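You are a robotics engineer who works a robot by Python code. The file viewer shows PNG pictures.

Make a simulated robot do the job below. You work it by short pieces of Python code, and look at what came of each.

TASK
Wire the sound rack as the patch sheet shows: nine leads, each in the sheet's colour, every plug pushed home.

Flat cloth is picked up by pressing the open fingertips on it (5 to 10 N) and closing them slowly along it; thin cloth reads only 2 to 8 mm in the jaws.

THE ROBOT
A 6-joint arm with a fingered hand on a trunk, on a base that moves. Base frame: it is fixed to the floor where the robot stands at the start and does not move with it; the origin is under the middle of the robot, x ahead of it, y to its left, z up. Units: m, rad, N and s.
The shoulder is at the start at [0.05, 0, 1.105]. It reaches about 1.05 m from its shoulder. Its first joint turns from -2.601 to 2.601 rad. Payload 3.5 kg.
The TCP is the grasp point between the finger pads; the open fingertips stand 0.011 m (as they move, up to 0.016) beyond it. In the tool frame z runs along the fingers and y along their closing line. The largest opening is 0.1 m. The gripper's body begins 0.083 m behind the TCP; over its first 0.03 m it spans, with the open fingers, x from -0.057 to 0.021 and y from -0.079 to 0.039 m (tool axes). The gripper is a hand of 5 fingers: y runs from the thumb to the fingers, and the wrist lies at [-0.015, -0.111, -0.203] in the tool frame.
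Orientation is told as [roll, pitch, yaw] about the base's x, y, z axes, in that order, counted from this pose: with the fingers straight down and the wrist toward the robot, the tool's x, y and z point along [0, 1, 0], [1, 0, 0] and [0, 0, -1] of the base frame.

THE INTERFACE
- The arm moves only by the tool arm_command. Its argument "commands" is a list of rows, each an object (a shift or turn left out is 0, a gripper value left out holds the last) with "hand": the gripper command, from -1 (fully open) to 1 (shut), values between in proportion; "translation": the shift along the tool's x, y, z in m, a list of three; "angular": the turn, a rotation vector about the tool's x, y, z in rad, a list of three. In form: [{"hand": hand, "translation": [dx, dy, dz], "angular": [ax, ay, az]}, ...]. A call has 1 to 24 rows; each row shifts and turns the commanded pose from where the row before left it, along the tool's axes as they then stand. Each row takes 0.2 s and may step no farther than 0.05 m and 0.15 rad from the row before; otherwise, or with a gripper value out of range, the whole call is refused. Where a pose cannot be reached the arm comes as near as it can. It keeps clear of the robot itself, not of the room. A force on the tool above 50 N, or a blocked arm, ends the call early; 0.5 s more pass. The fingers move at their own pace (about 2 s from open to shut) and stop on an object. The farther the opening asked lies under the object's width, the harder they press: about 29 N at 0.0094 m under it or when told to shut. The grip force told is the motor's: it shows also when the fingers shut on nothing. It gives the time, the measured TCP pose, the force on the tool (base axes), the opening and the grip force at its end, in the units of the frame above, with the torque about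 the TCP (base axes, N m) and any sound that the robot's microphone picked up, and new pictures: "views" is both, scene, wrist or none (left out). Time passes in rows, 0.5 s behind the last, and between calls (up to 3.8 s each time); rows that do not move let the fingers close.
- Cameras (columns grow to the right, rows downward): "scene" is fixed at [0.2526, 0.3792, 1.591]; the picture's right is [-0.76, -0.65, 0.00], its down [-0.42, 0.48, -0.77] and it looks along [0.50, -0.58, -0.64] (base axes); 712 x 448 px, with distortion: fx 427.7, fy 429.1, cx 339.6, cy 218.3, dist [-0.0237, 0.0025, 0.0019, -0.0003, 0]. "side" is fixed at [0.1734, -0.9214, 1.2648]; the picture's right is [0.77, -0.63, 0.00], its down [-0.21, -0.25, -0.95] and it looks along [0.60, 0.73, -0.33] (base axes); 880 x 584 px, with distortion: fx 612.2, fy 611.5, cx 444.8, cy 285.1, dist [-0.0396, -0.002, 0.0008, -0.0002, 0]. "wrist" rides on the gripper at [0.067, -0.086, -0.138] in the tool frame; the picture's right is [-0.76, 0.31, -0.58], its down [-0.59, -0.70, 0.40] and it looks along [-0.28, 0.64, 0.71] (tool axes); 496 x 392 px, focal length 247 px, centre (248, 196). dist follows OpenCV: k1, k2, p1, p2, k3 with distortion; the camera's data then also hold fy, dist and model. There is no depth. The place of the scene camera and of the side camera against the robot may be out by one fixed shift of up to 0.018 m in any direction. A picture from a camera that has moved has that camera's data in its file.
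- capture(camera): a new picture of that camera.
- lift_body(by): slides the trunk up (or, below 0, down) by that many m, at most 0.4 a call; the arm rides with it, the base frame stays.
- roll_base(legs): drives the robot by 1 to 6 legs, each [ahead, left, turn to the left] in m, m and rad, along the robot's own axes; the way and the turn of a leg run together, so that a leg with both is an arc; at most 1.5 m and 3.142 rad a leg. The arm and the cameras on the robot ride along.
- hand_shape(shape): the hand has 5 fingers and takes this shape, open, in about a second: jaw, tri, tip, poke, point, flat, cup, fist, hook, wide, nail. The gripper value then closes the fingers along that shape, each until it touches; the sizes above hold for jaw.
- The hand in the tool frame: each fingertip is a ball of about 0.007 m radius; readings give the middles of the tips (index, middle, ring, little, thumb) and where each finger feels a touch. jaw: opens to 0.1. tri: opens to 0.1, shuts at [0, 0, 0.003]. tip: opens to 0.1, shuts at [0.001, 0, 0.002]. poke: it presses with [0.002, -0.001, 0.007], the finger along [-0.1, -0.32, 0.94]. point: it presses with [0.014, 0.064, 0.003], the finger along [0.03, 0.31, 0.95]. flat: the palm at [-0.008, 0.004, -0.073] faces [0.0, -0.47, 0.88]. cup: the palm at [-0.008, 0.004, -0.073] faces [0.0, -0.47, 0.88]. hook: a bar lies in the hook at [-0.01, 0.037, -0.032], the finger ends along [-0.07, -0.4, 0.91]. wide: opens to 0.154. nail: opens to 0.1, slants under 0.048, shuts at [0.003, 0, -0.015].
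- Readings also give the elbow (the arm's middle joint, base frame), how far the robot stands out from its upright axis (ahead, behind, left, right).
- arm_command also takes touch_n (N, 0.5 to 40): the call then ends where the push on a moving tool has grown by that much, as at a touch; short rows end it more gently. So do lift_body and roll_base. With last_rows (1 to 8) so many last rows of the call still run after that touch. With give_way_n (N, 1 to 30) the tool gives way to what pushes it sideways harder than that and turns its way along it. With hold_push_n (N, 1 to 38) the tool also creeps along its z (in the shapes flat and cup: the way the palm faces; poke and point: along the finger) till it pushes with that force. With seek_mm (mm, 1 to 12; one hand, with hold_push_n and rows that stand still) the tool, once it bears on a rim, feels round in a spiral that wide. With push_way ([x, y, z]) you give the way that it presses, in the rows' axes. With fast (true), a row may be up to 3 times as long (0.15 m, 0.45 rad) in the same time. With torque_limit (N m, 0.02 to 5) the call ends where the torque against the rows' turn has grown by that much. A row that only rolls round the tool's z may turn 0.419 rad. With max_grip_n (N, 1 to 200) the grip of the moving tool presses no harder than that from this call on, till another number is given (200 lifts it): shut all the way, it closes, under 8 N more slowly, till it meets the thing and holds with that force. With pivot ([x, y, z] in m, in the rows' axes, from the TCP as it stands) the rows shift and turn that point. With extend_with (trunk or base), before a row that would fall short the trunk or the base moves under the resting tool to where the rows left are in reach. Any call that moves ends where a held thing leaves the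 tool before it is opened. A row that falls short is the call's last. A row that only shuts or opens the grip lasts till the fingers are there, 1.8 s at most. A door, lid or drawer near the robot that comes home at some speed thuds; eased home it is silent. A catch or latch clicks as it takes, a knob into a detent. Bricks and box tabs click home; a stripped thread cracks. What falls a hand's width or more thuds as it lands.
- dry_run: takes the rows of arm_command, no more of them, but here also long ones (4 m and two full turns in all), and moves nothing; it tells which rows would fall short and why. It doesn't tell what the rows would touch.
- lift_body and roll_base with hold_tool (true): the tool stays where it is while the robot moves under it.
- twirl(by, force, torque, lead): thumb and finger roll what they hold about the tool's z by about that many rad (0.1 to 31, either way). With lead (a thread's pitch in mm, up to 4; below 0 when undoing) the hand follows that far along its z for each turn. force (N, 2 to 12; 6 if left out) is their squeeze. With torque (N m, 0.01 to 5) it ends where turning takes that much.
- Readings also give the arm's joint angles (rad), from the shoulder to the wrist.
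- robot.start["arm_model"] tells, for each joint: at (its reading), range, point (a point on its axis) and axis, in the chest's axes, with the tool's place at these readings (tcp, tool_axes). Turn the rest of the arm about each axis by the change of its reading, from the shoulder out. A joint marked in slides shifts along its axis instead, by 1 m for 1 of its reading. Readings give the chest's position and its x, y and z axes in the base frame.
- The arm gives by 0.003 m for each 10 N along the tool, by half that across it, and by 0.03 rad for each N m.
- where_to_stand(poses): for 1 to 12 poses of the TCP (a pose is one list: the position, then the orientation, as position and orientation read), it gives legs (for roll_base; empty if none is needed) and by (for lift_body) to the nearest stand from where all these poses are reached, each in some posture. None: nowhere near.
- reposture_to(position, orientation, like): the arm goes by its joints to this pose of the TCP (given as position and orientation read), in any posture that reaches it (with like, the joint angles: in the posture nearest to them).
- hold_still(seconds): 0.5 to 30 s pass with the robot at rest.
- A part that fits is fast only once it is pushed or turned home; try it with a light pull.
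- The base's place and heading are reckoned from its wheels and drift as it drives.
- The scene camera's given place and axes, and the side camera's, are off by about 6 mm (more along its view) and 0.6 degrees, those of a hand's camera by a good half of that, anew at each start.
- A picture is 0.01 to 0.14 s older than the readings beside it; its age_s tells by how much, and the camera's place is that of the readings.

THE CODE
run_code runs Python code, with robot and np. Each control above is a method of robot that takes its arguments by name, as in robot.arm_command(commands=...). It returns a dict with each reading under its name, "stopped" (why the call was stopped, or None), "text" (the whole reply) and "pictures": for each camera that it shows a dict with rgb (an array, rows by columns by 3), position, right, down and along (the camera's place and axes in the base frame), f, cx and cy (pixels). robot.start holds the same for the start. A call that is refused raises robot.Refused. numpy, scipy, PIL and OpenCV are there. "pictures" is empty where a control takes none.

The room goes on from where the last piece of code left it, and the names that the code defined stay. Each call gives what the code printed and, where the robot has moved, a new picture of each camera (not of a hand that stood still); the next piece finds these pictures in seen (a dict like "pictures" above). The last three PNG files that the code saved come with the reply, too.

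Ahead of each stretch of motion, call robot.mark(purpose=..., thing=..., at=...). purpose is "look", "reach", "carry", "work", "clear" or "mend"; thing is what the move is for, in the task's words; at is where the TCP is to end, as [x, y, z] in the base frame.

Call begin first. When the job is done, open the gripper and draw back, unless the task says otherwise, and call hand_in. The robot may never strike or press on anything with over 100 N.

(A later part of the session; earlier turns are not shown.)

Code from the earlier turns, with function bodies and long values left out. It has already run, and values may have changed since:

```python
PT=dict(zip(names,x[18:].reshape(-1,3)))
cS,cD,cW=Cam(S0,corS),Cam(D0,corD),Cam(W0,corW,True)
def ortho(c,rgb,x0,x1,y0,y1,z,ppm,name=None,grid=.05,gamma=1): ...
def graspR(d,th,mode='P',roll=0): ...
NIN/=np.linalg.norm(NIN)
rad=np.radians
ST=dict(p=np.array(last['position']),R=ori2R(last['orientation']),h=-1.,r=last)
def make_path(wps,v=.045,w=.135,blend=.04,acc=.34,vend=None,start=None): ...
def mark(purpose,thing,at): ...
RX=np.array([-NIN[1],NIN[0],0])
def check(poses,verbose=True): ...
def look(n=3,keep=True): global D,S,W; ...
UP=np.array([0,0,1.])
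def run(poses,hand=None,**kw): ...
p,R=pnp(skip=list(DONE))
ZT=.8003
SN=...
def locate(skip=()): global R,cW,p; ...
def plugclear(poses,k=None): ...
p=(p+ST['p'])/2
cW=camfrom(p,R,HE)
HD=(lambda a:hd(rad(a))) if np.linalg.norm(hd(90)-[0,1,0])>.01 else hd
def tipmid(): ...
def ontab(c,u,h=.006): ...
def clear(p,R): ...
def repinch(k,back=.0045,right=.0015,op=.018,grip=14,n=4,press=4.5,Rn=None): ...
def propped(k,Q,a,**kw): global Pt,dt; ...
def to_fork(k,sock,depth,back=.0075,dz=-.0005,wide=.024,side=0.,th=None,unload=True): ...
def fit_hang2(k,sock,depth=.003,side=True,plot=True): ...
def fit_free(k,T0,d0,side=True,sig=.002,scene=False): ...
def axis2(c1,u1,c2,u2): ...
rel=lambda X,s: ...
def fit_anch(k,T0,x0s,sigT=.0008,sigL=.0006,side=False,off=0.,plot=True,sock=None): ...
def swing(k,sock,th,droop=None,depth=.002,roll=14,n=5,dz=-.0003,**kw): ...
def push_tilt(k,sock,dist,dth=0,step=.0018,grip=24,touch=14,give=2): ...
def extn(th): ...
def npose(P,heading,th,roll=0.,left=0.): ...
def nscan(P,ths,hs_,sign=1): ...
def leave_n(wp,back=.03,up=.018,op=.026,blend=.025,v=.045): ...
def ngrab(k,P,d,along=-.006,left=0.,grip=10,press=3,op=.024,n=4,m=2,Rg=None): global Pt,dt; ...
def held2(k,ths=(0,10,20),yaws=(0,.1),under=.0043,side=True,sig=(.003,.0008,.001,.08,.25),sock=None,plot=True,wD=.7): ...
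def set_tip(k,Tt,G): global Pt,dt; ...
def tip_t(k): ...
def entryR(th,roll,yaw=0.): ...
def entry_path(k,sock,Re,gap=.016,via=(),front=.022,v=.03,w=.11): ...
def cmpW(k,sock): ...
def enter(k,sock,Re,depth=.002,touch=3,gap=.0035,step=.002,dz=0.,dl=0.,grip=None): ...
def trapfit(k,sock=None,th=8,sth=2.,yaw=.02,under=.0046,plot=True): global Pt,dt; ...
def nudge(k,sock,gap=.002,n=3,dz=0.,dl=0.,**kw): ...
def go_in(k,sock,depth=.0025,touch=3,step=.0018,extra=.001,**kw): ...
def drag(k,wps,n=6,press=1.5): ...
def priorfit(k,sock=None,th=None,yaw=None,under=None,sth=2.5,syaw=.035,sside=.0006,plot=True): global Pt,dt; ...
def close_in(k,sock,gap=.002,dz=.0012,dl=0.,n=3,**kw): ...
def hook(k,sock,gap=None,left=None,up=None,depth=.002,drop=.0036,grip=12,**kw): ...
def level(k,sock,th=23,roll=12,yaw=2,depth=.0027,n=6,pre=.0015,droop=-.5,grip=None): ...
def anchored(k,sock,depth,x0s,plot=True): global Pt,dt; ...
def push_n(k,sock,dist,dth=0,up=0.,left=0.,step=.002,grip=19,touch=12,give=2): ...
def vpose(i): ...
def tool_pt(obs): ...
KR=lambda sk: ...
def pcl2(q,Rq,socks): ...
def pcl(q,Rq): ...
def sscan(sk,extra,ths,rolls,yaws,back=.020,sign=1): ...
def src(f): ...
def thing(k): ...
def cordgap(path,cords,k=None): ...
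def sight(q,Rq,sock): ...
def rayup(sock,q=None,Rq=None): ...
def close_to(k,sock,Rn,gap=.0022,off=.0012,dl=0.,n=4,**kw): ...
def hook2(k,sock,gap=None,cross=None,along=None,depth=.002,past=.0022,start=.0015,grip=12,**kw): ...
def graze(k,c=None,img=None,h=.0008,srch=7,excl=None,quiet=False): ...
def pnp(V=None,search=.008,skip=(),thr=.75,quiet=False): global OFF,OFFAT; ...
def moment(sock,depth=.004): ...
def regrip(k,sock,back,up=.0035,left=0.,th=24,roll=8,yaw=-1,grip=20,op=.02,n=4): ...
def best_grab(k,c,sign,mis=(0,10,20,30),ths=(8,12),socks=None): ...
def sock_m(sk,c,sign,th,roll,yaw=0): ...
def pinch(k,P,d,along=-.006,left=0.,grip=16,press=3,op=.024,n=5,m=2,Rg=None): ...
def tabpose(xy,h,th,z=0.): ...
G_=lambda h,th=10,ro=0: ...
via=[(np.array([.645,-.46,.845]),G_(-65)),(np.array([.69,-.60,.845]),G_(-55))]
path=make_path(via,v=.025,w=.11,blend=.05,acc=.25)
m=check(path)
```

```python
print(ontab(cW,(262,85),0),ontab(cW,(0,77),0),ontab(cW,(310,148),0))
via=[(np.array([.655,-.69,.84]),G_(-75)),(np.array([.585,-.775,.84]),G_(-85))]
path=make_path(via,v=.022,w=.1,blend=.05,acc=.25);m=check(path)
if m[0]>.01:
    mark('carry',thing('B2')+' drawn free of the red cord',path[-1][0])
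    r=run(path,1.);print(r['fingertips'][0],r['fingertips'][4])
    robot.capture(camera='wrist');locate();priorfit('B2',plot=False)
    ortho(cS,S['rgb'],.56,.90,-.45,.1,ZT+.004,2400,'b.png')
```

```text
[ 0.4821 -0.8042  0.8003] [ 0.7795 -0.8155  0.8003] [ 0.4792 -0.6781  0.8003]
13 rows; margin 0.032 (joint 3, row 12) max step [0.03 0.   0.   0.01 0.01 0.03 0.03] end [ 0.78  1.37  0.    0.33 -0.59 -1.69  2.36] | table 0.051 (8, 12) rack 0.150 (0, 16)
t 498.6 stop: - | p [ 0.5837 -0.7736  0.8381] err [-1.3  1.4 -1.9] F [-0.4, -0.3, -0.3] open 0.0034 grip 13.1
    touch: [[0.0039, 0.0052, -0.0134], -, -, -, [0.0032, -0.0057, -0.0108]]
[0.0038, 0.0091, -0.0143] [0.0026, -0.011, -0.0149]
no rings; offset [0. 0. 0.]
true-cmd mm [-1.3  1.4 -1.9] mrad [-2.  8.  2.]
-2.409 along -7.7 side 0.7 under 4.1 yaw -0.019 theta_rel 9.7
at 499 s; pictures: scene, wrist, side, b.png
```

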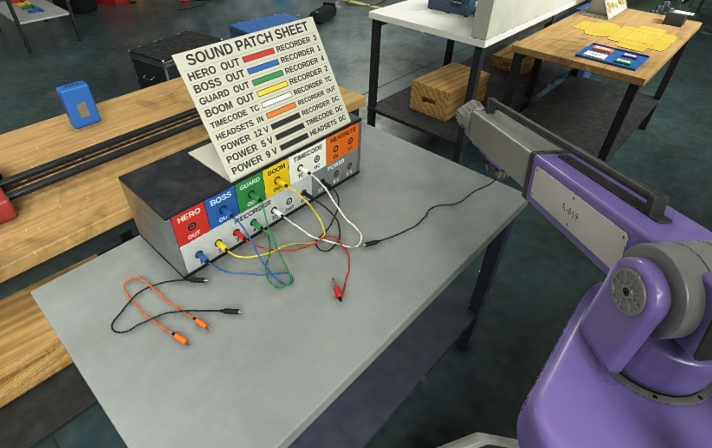

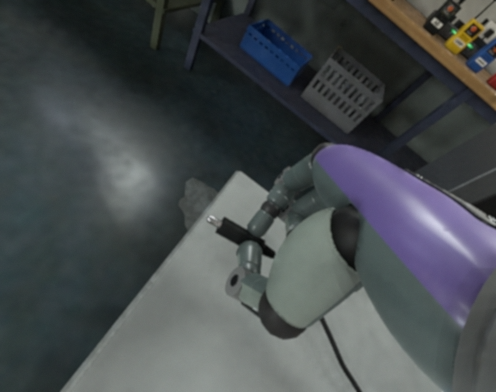

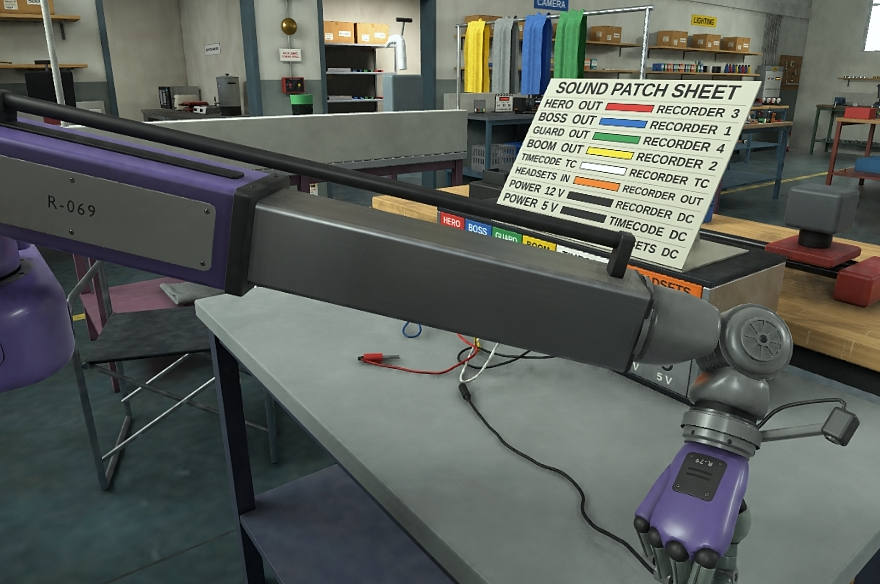

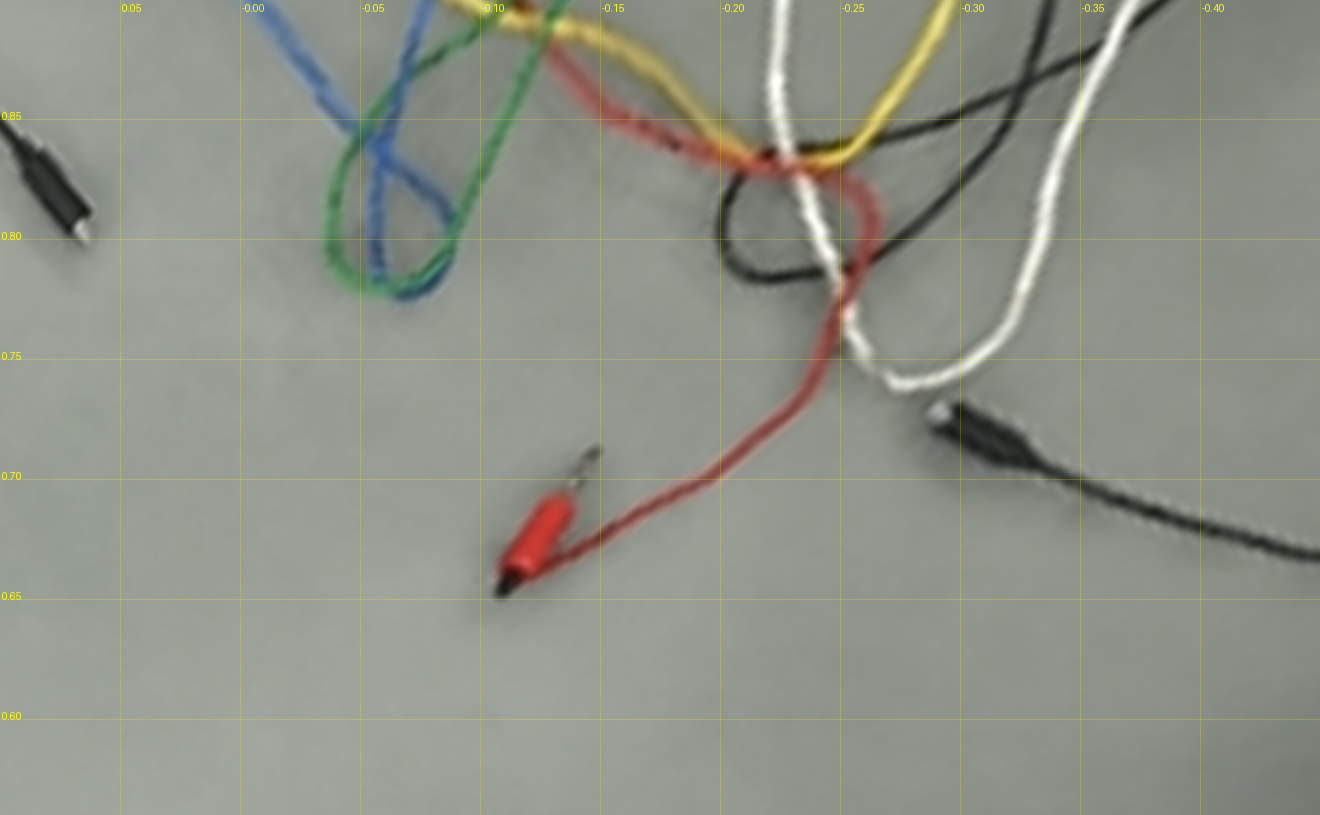

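```python
via=[(np.array([.70,-.67,.845]),G_(-55,13,2)),(np.array([.85,-.525,.84]),G_(-28,19,8))]
path=make_path(via,v=.035,w=.11,blend=.05,acc=.25);m=check(path)
if m[0]>.01:
    mark('carry',thing('B2')+' to '+SN['P5'],PT['P5']-NIN*.04)
    r=run(path,1.);print(r['fingertips'][0],r['fingertips'][4])
    robot.capture(camera='wrist');locate();Pt,dt=held2('B2',ths=(4,10),yaws=(-.1,0.05))
```

```text
14 rows; margin 0.050 (joint 3, row 0) max step [0.04 0.   0.   0.01 0.01 0.05 0.04] end [ 0.35  1.35  0.    0.27 -0.59 -1.2   2.02] | table 0.051 (0, 12) rack 0.046 (13, 16)
t 502.6 stop: - | p [ 0.8476 -0.5245  0.8369] err [-2.4  0.5 -3.1] F [-0.8, -0.2, -0.2] open 0.0031 grip 12.3
    touch: [[0.0049, 0.0054, -0.0131], -, -, -, [0.0023, -0.0069, -0.0102]]
[0.0038, 0.0091, -0.0143] [0.0026, -0.011, -0.0149]
pnp ['P5'] offset [ 0.1 -1.3  0.2] [-0.   0.   0.2] rms px 0.01 bad []
true-cmd mm [-2.3 -0.7 -2.9] mrad [-2.  4. -2.]
-2.915 along -8.1 side 0.6 under 3.7 yaw -0.002 theta_rel 10.1
-2.915 along -8.1 side 0.6 under 3.6 yaw -0.001 theta_rel 10.3
-2.844 along -7.9 side 0.7 under 3.8 yaw -0.060 theta_rel 4.8
at 503 s; pictures: scene, wrist, side, a.png
```

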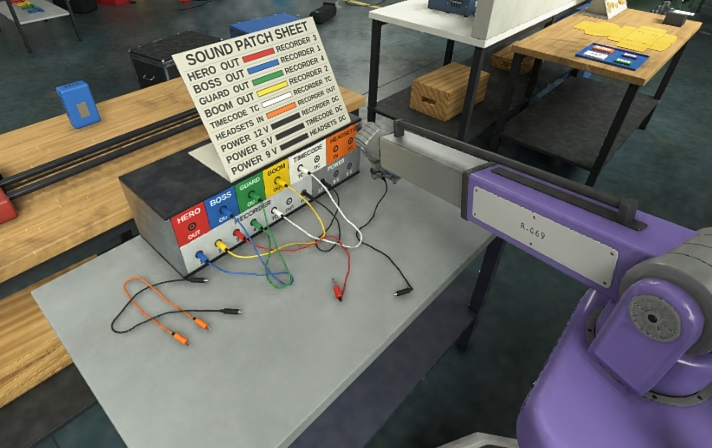

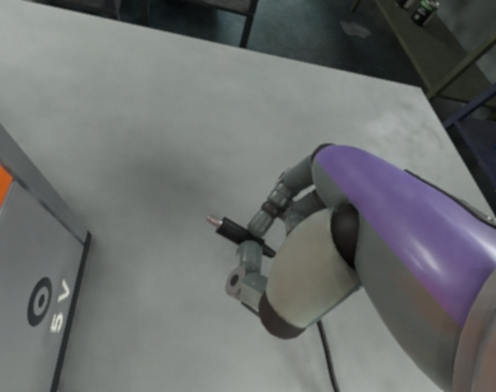

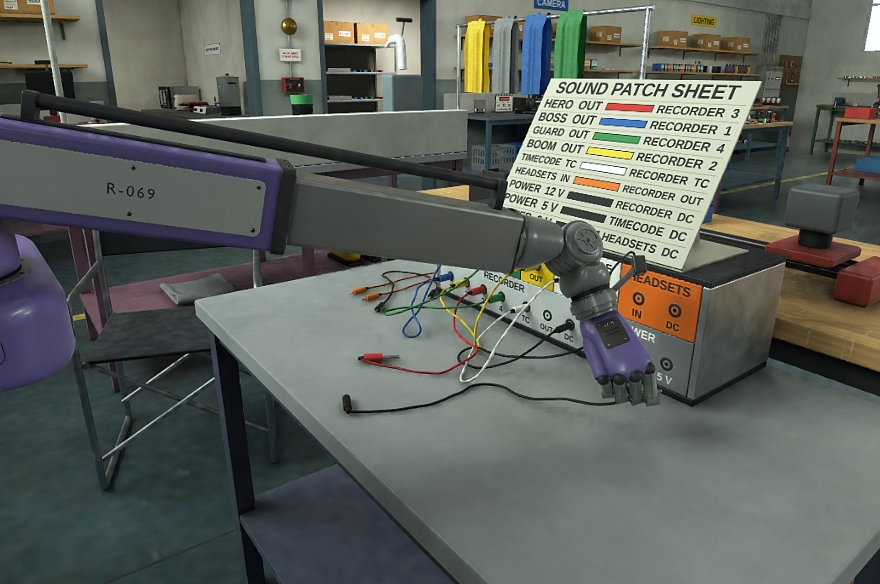

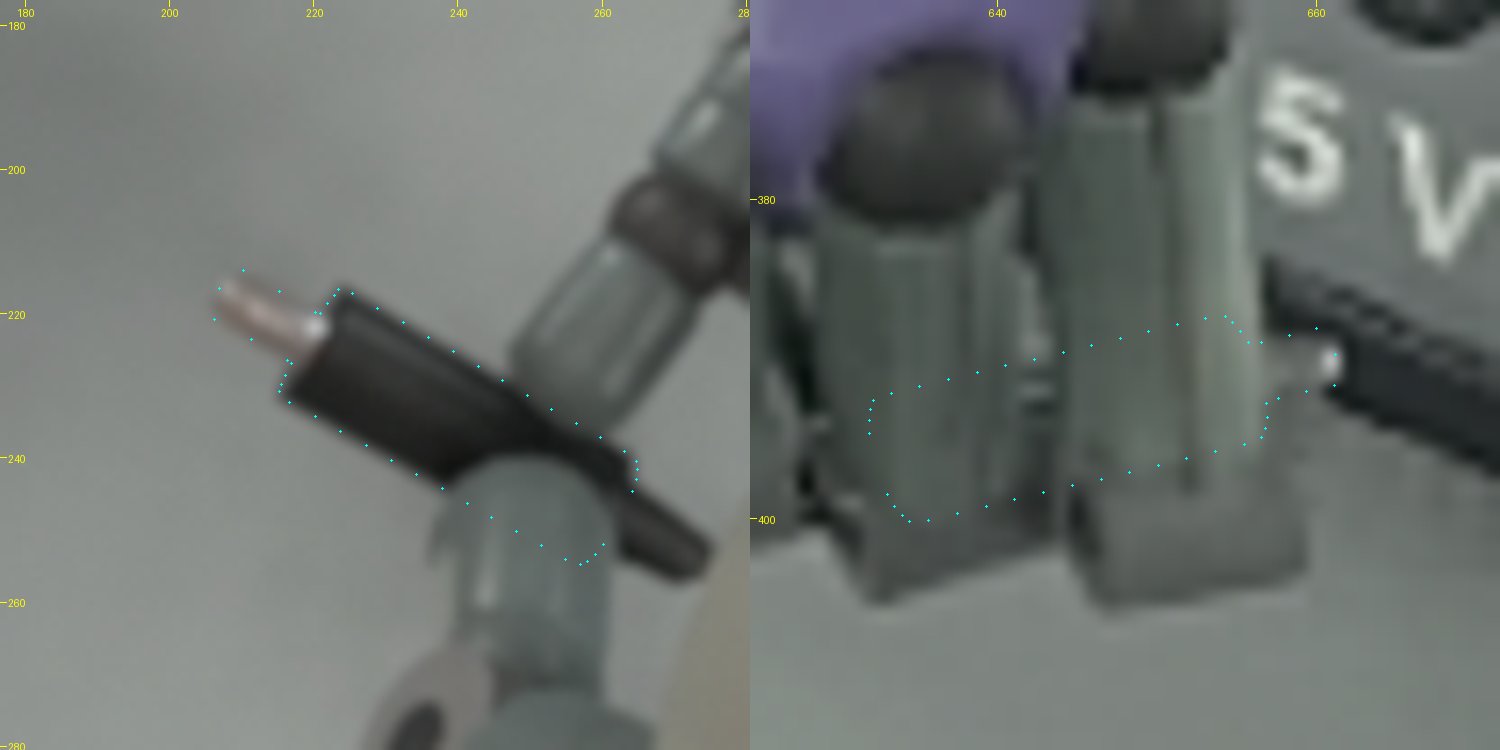

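```python
def to_entry(k,sock,Re,gap=.010,via=(),front=.022,v=.025,**kw):
    pe=PT[sock]-NIN*gap+UP*.001-Re@tip_t(k);dp=ST['p']-p;dR=ST['R']@R.T
    path=make_path(list(via)+[(pe-NIN*front+dp*.5,Re),(pe+dp*.5,Re)],v=v,w=.10,blend=.02,acc=.22);m=check(path);plugclear(path,k);print('axis left %.3f up %.3f'%((Re@dt)@RX,(Re@dt)[2]),'sight',sight(pe+NIN*gap,Re,sock))
    assert m[0]>.005 and m[2]>.005
    mark('carry',thing(k)+' to '+SN[sock],pe)
    r=run(path,1.);print(r['fingertips'][0],r['fingertips'][4])
    robot.capture(camera='wrist');locate();priorfit(k,sock,**{'sth':1.5,**kw});print('lens',rel(p+R@np.array([.067,-.086,-.138]),sock))
sscan('P5',[],[22,24,26],[6,10],[-1,1,3],back=.02,sign=-1)
to_entry('B2','P5',entryR(21,10,2))
```

```text
P5 with []
y -1 t 22  |r  6 m 0.16 rack  1 pl 73 P12 /12 |r 10 m 0.15 rack  3 pl 74 P12 /12
y -1 t 24  |r  6 m 0.19 rack  5 pl 73 P12 /12 |r 10 m 0.18 rack  8 pl 74 P12 /12
y -1 t 26  |r  6 m 0.21 rack 10 pl 73 P12 /12 |r 10 m 0.20 rack 13 pl 74 P12 /12
y  1 t 22  |r  6 m 0.17 rack  3 pl 73 P12 /12 |r 10 m 0.16 rack  5 pl 75 P12 /12
y  1 t 24  |r  6 m 0.20 rack  8 pl 73 P12 /12 |r 10 m 0.19 rack 10 pl 75 P12 /12
y  1 t 26  |r  6 m 0.22 rack 13 pl 73 P12 /12 |r 10 m 0.21 rack 15 pl 74 P12 /12
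y  3 t 22  |r  6 m 0.18 rack  5 pl 73 P12 /12 |r 10 m 0.17 rack  7 pl 75 P12 /12
y  3 t 24  |r  6 m 0.21 rack 10 pl 73 P12 /12 |r 10 m 0.19 rack 12 pl 75 P12 /12
y  3 t 26  |r  6 m 0.23 rack 15 pl 73 P12 /12 |r 10 m 0.22 rack 16 pl 75 P12 /12
10 rows; margin 0.252 (joint 3, row 9) max step [0.   0.   0.   0.01 0.04 0.05 0.09] end [ 0.36  1.35  0.    0.28 -0.44 -0.93  1.56] | table 0.047 (8, 7) rack 0.021 (9, 16)
gap to seated plugs 0.072, pin to rack 0.009
axis left 0.003 up 0.187 sight (np.float64(146.0), 'P12')
t 504.9 stop: - | p [ 0.9135 -0.4946  0.8344] err [-2.1  1.8 -2.8] F [0.2, 0.9, -0.6] open 0.0031 grip 12.9
    touch: [[0.0032, 0.0055, -0.0135], -, -, -, [0.0021, -0.0051, -0.0109]]
[0.0038, 0.0091, -0.0143] [0.0026, -0.011, -0.0149]
pnp ['HDC', 'P9', 'P5'] offset [-1.7 -2.5 -0.1] [-0.7  0.2  0.4] rms px 0.08 bad []
true-cmd mm [-3.8 -0.7 -2.9] mrad [ 1.  2. -6.]
-2.033 along -8.3 side 0.5 under 3.7 yaw -0.012 theta_rel 10.4
tip: gap 12.3 left -0.2 up -0.6 mm; axis left 0.008 up 0.180
lens [ 32.   59.5 147.8]
at 505 s; pictures: scene, wrist, side, a.png
```

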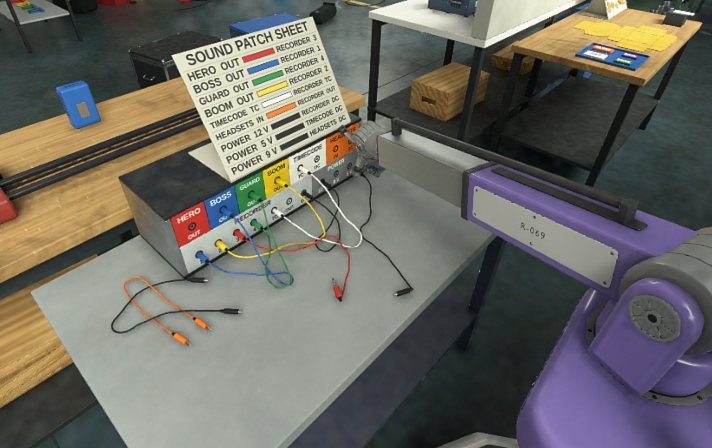

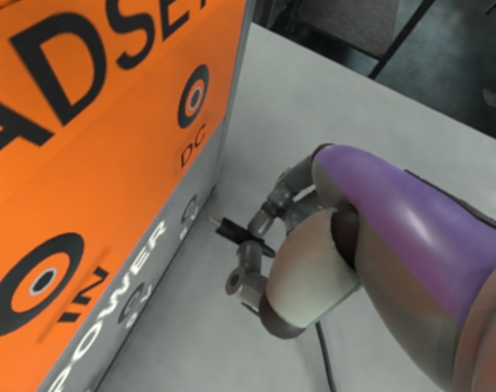

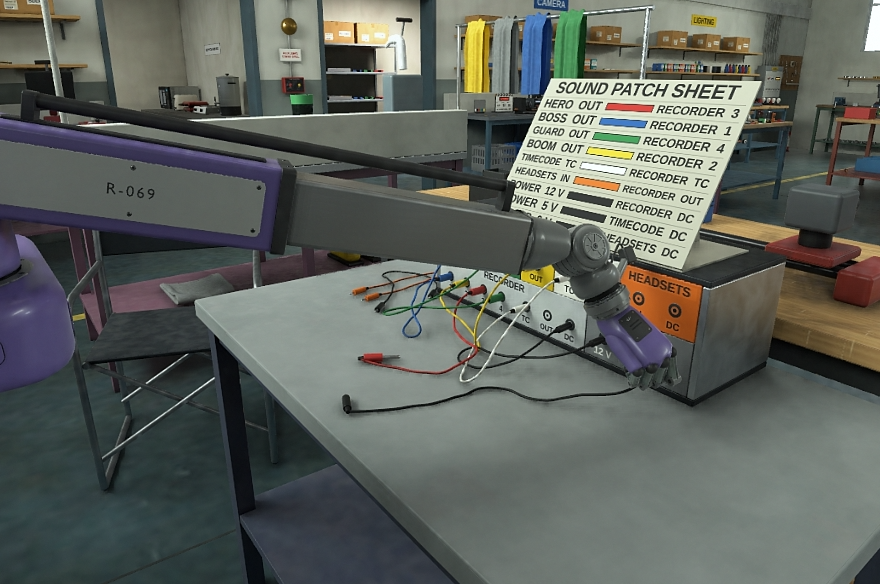

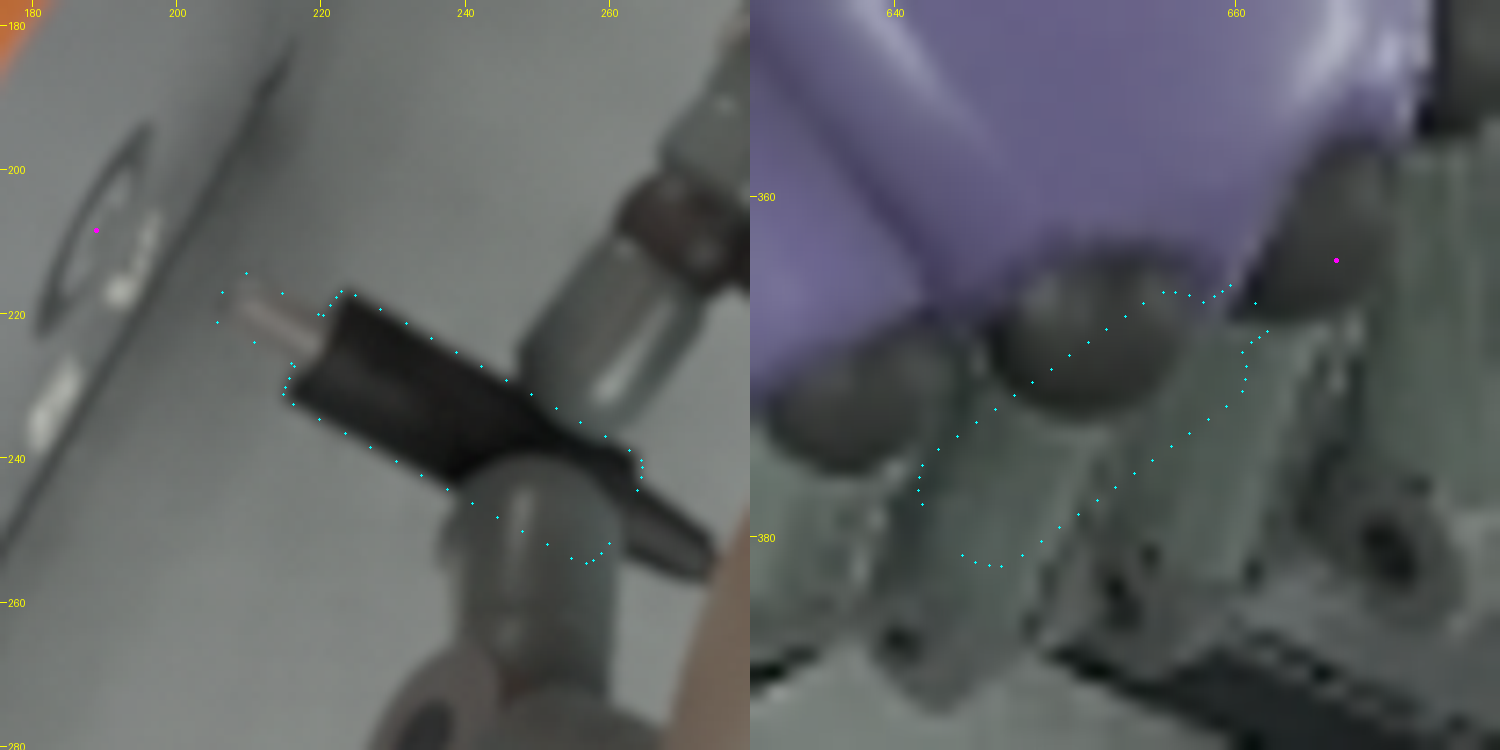

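```python
close_to('B2','P5',entryR(21,10,2),gap=.002,off=.0015,th=10,under=.0039,sth=1.5)
```

```text
1 rows; margin 0.211 (joint 3, row 0) max step [0.   0.01 0.   0.01 0.   0.   0.01] end [ 0.35  1.36  0.    0.29 -0.43 -0.93  1.56] | table 0.049 (0, 7) rack 0.014 (0, 16)
t 505.9 stop: - | p [ 0.9233 -0.4957  0.8356] err [-2.7  0.6 -3.4] F [-0.2, 0.6, -0.2] open 0.0031 grip 13.1
    touch: [[0.004, 0.0059, -0.0126], -, -, -, [0.0025, -0.0046, -0.0096]]
tips [0.0038, 0.0091, -0.0143] [0.0026, -0.011, -0.0149]
pnp ['HDC', 'P9'] offset [-0.2 -0.8  0.5] [ 0.  -0.1 -0. ] rms px 0.01 bad []
true-cmd mm [-2.9 -0.1 -2.9] mrad [ 3.  5. -3.]
by the joints: tip: gap 2.5 left -0.6 up 0.6 mm; axis left 0.016 up 0.180
-1.993 along -7.6 side 0.4 under 3.7 yaw -0.013 theta_rel 10.0
tip: gap 1.8 left 1.2 up 1.3 mm; axis left 0.015 up 0.188
lens [ 21.3  60.4 149.7]
at 506 s; pictures: scene, wrist, side, a.png
```

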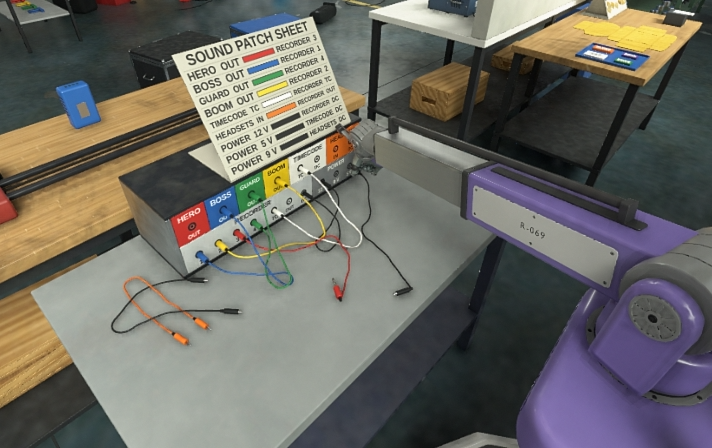

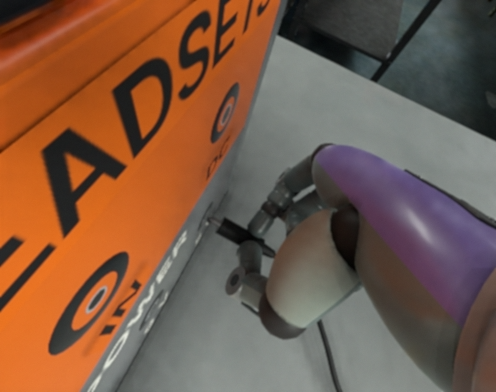

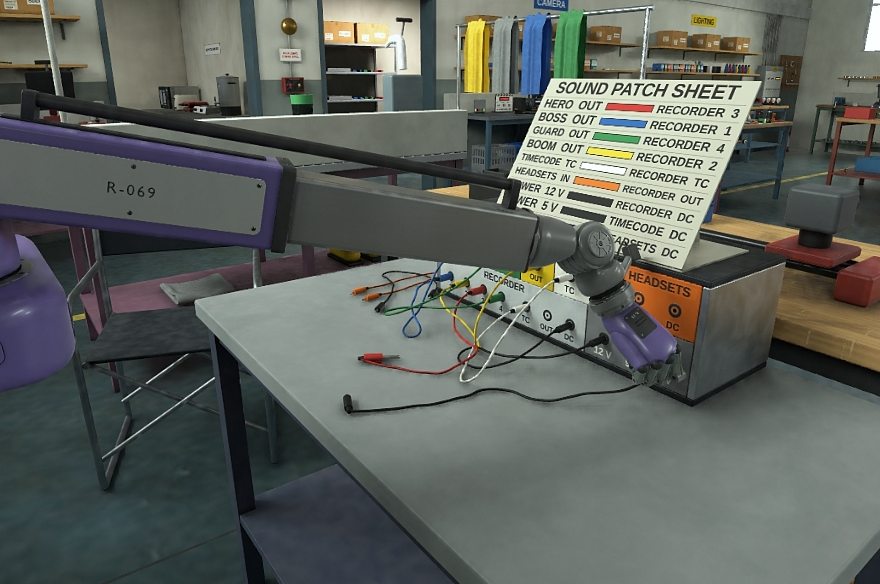

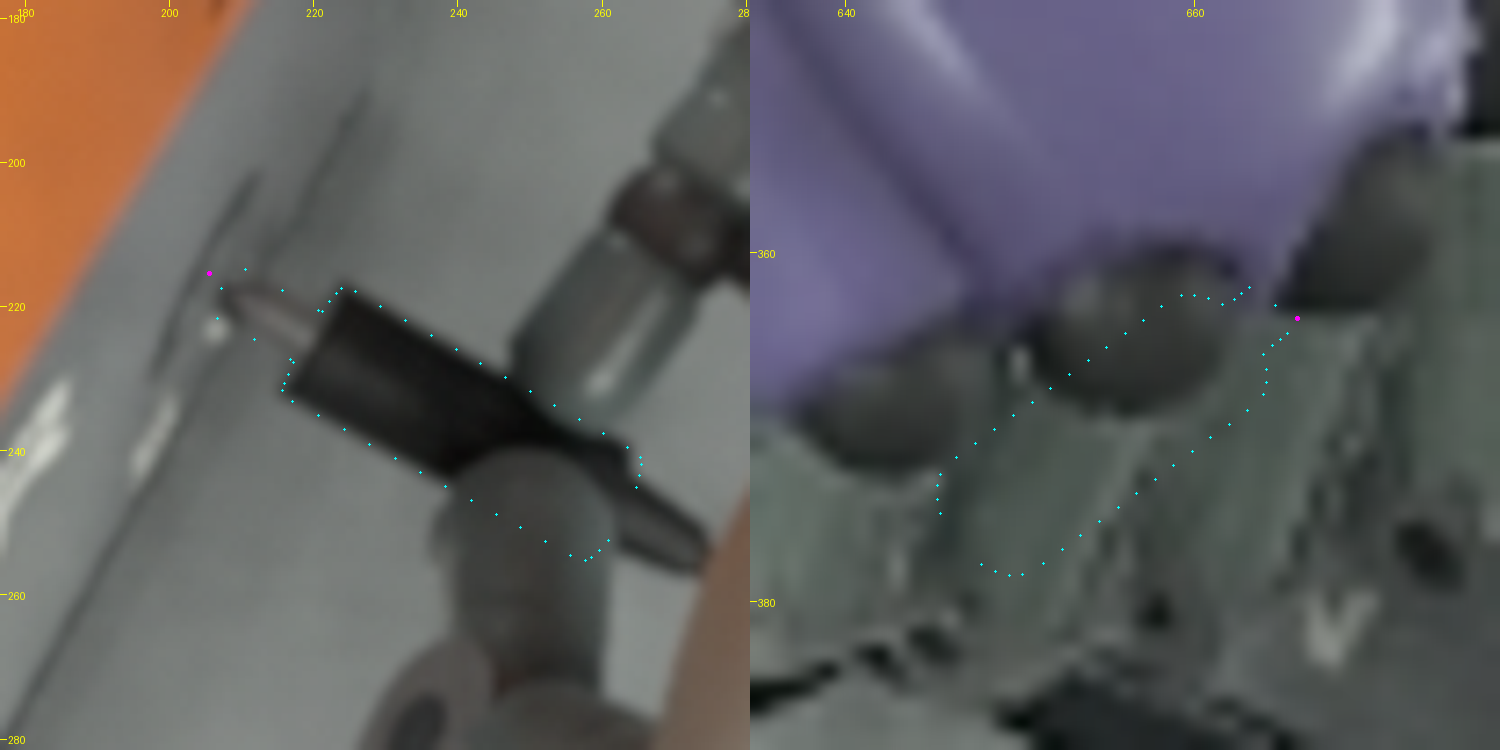

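```python
hook2('B2','P5',past=.0022,depth=.0022,sth=2)
Q,d=anchored('B2','P5',.0008,[(0,.2),(-.03,.3)]);moment('P5')
```

```text
gap 1.8 cross 0.6 along 1.6
t 507.2 stop: - | p [ 0.9286 -0.4991  0.8337] err [-1.2 -0.6 -2. ] F [-2.5, 1.3, 0.1] open 0.0031 grip 11.6
    touch: [[0.0028, 0.0059, -0.0112], -, -, -, [0.0, -0.0051, -0.009]]
tips [0.0038, 0.0091, -0.0143] [0.0018, -0.0092, -0.0156] [-0.01, -0.09, 0.01]
pnp ['HIN', 'HDC', 'P9'] offset [-1.5 -0.4 -0.1] [-0.1  0.7  2.2] rms px 0.04 bad []
true-cmd mm [-2.7 -1.  -2.1] mrad [ 3.  3. -4.]
by the joints: tip: gap -3.7 left -2.0 up -0.5 mm; axis left 0.015 up 0.190
-1.924 along -7.7 side -0.4 under 4.6 yaw -0.048 theta_rel 9.7
tip: gap -2.0 left -0.5 up -1.4 mm; axis left 0.049 up 0.202
-1.988 [0.0005 0.0001 0.0001 0.0967 0.3292]
-1.986 [0.0005 0.0002 0.     0.1016 0.3179]
droop 18.1; pinch along -6.9 above axis 6.6 mm; theta_rel 3.6 [ 0.0092 -0.0001 -0.008 ] [ 0.9918 -0.1108  0.063 ]
tip: gap -1.3 left 0.1 up 0.1 mm; axis left 0.091 up 0.311
F [-2.5  1.3  0.1] moment at the socket: pitch -0.040 yaw -0.030
at 507 s; pictures: scene, wrist, side, a.png
```

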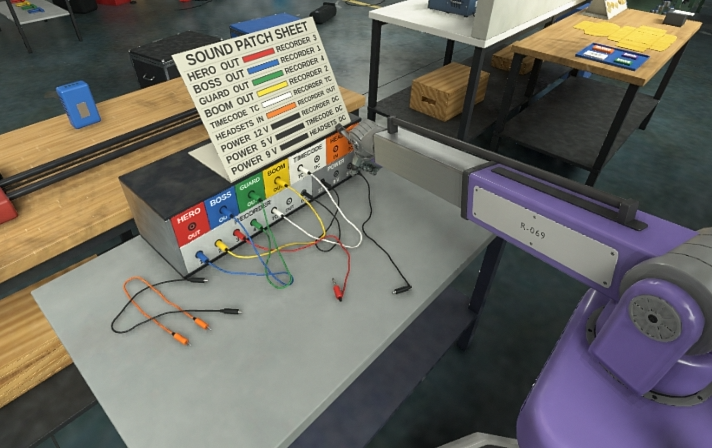

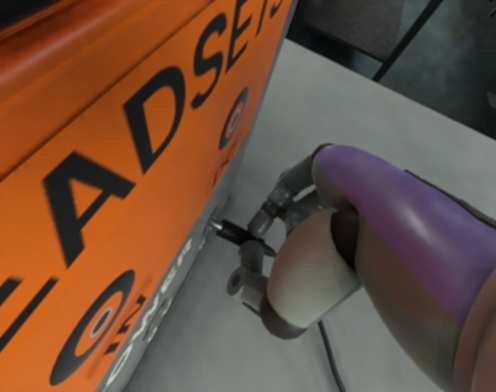

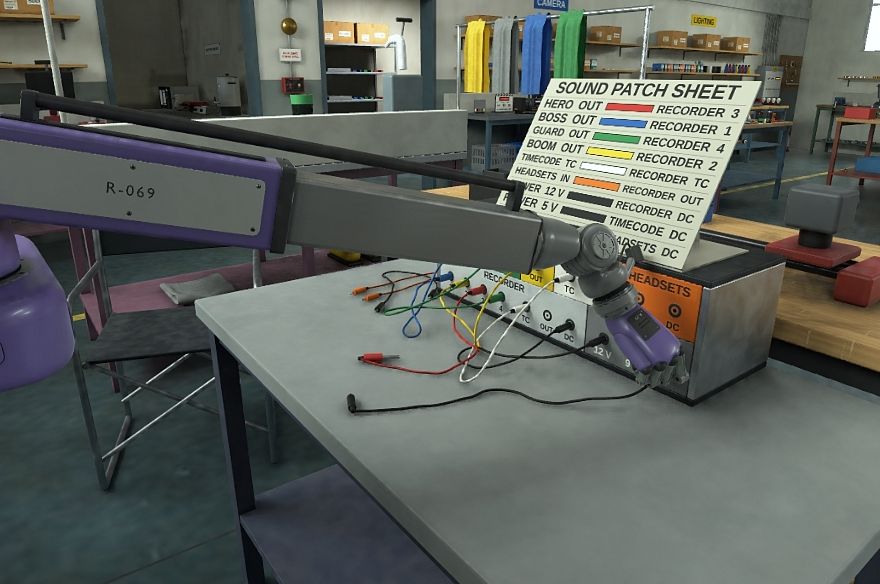

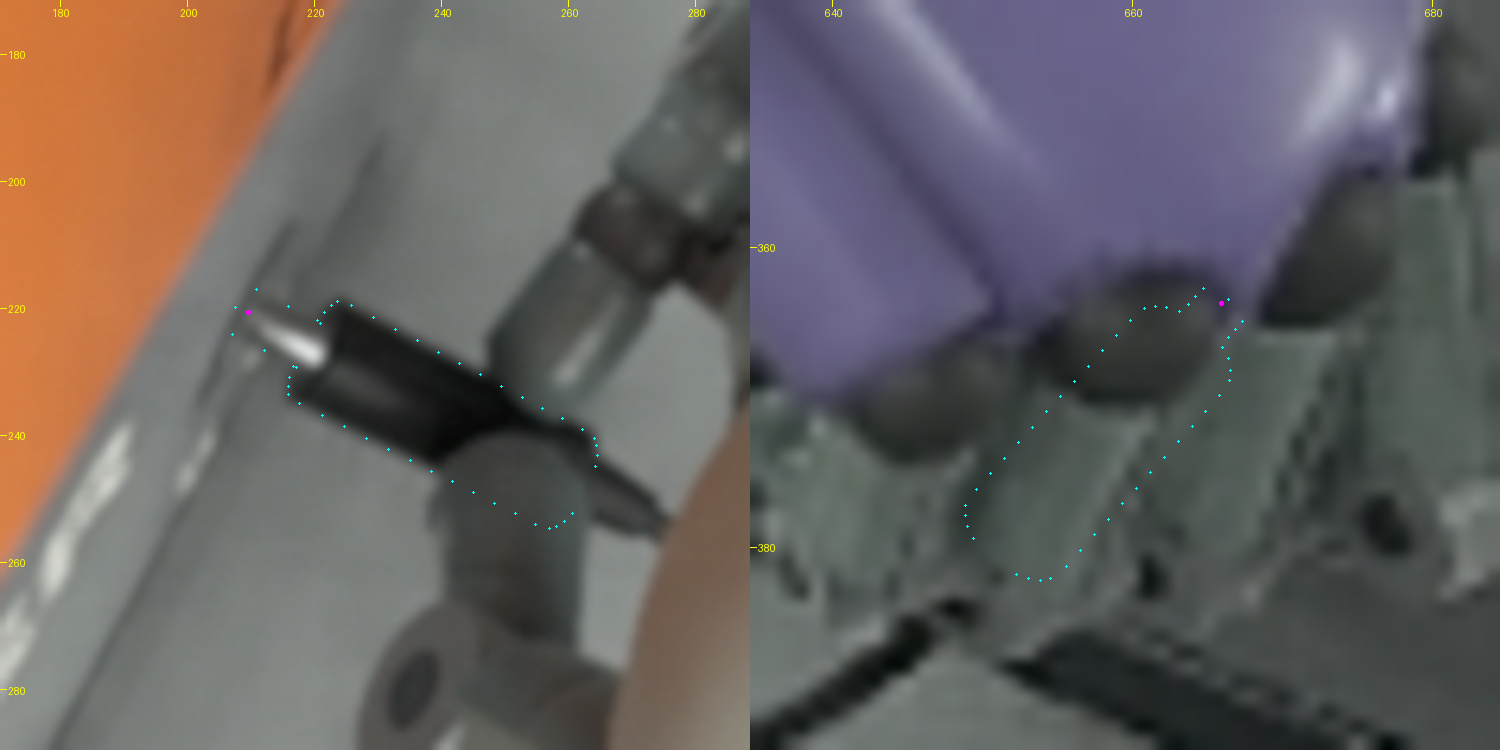

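```python
Q,d=level('B2','P5',th=23,roll=10,yaw=1,depth=.003,pre=.0003,droop=.5,grip=13);moment('P5')
```

```text
6 rows; margin 0.182 (joint 3, row 0) max step [0.   0.   0.   0.   0.   0.   0.01] end [ 0.35  1.36  0.    0.29 -0.45 -0.92  1.61] | table 0.046 (0, 7) rack 0.008 (0, 16)
gap to seated plugs 0.071, pin to rack 9.000
t 509.0 stop: - | p [ 0.9279 -0.4945  0.8429] err [-2.4  1.3 -2.5] F [-3.7, -0.5, -0.4] open 0.0032 grip 12.8
    touch: [[0.0026, 0.0062, -0.0105], -, -, -, [-0.0011, -0.0047, -0.0086]]
tips [0.0053, 0.0101, -0.0159] [0.0029, -0.0102, -0.0169] [0.01, -0.05, -0.06]
pnp ['HIN', 'HDC', 'P9'] offset [-0.7 -2.5 -0.8] [ 0.8 -1.9  1.1] rms px 0.04 bad []
true-cmd mm [-3.1 -1.3 -3.3] mrad [ 4. -0. -4.]
lens [ 22.2  60.  156. ]
-2.052 [-0.0004  0.     -0.0001  0.0182  0.0295]
-2.052 [-0.0004  0.     -0.0001  0.0187  0.0295]
-2.052 [-0.0004  0.     -0.0001  0.0188  0.0295]
droop 1.7; pinch along -8.3 above axis 7.6 mm; theta_rel 21.5 [ 0.009   0.0008 -0.0063] [ 0.9304 -0.006   0.3664]
tip: gap -2.6 left 0.0 up -0.1 mm; axis left 0.019 up 0.029
F [-3.7 -0.5 -0.4] moment at the socket: pitch -0.026 yaw -0.032
at 509 s; pictures: scene, wrist, side, a.png
```

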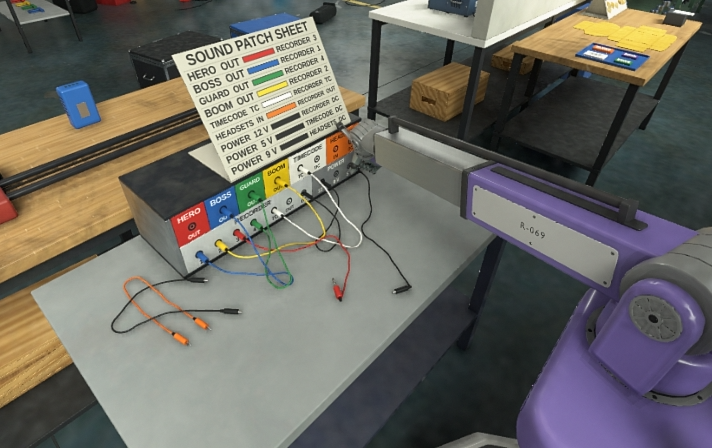

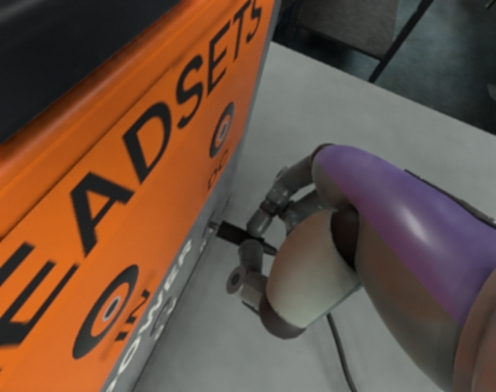

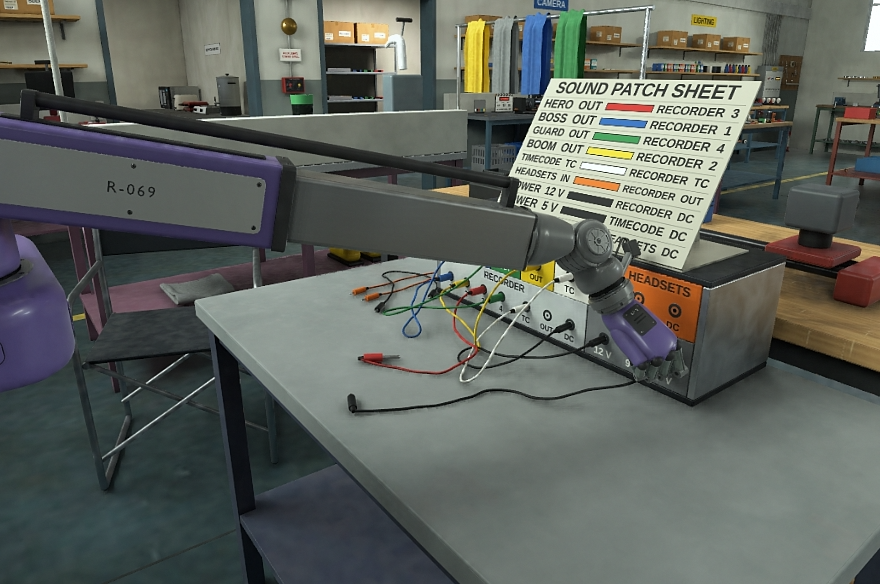

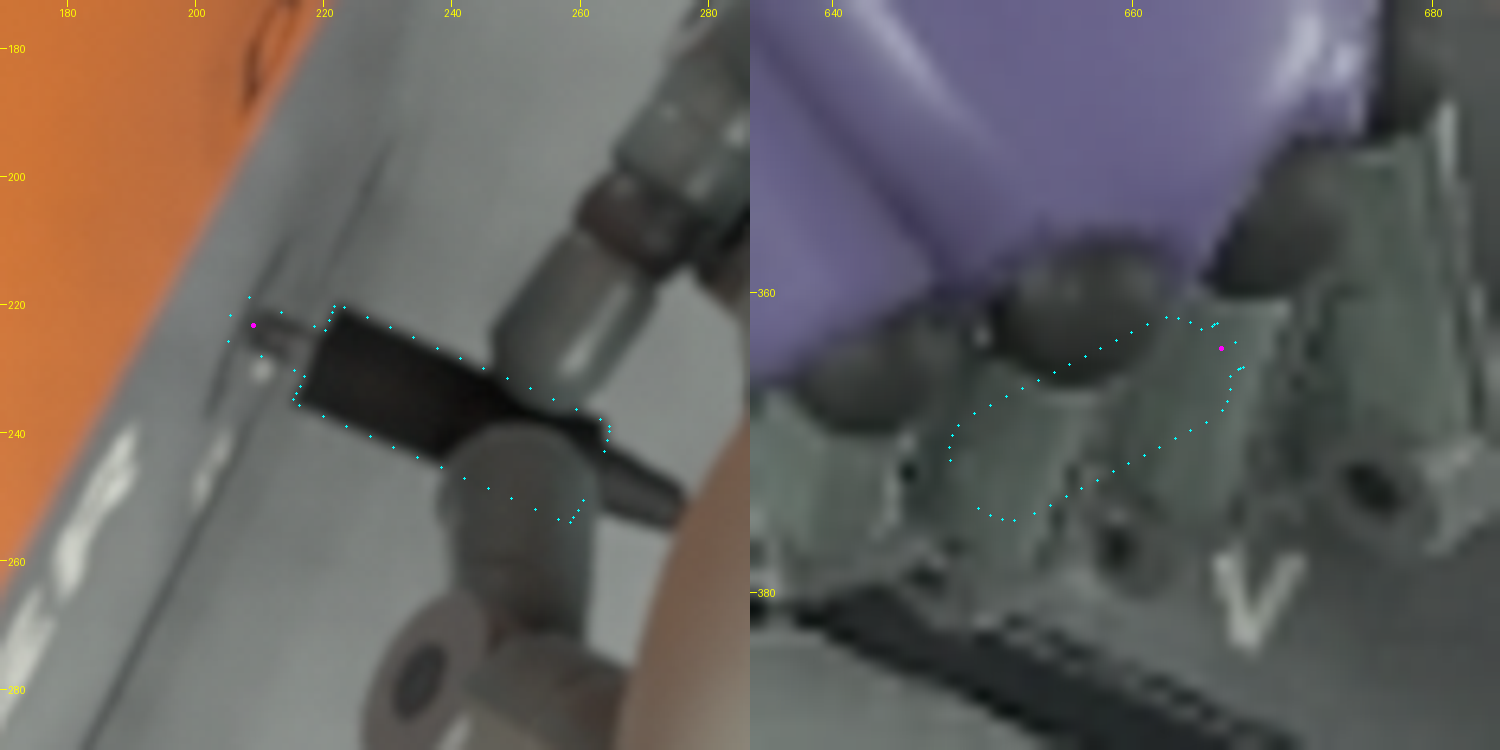

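```python
r=push_n('B2','P5',.009,dth=1.5,up=.0005,left=.0005,touch=11,grip=19,give=1.5);moment('P5')
```

```text
1 rows; margin 0.200 (joint 3, row 0) max step [0.   0.   0.   0.01 0.   0.02 0.01] end [ 0.34  1.36  0.    0.29 -0.45 -0.89  1.62] | table 0.053 (0, 7) rack 0.011 (0, 0)
t 510.2 stop: - | p [ 0.9339 -0.4957  0.8448] err [-5.7 -0.  -1.1] F [-10.8, -1.4, 0.0] open 0.0017 grip 18.7
    touch: [[0.0001, 0.0052, -0.0093], -, -, -, [-0.0035, -0.0064, -0.007]]
tips [0.0044, 0.0076, -0.0153] [0.0, -0.0112, -0.0135] [0.0, -0.07, -0.06]
pnp ['HIN', 'HDC', 'P9'] offset [-1.1 -1.3 -1.3] [ 1.1 -8.4 -0. ] rms px 0.07 bad []
true-cmd mm [-6.8 -1.3 -2.4] mrad [ 4. 11. -7.]
fingertip back/left/up from the socket [24.9 -8.2  5.7]
fingertip back/left/up from the socket [28.5 10.9  5.6]
lens [ 19.   60.3 157.4] theta 23.9
F [-10.8  -1.4   0. ] moment at the socket: pitch 0.021 yaw 0.013
at 510 s; pictures: scene, wrist, side, a.png
```

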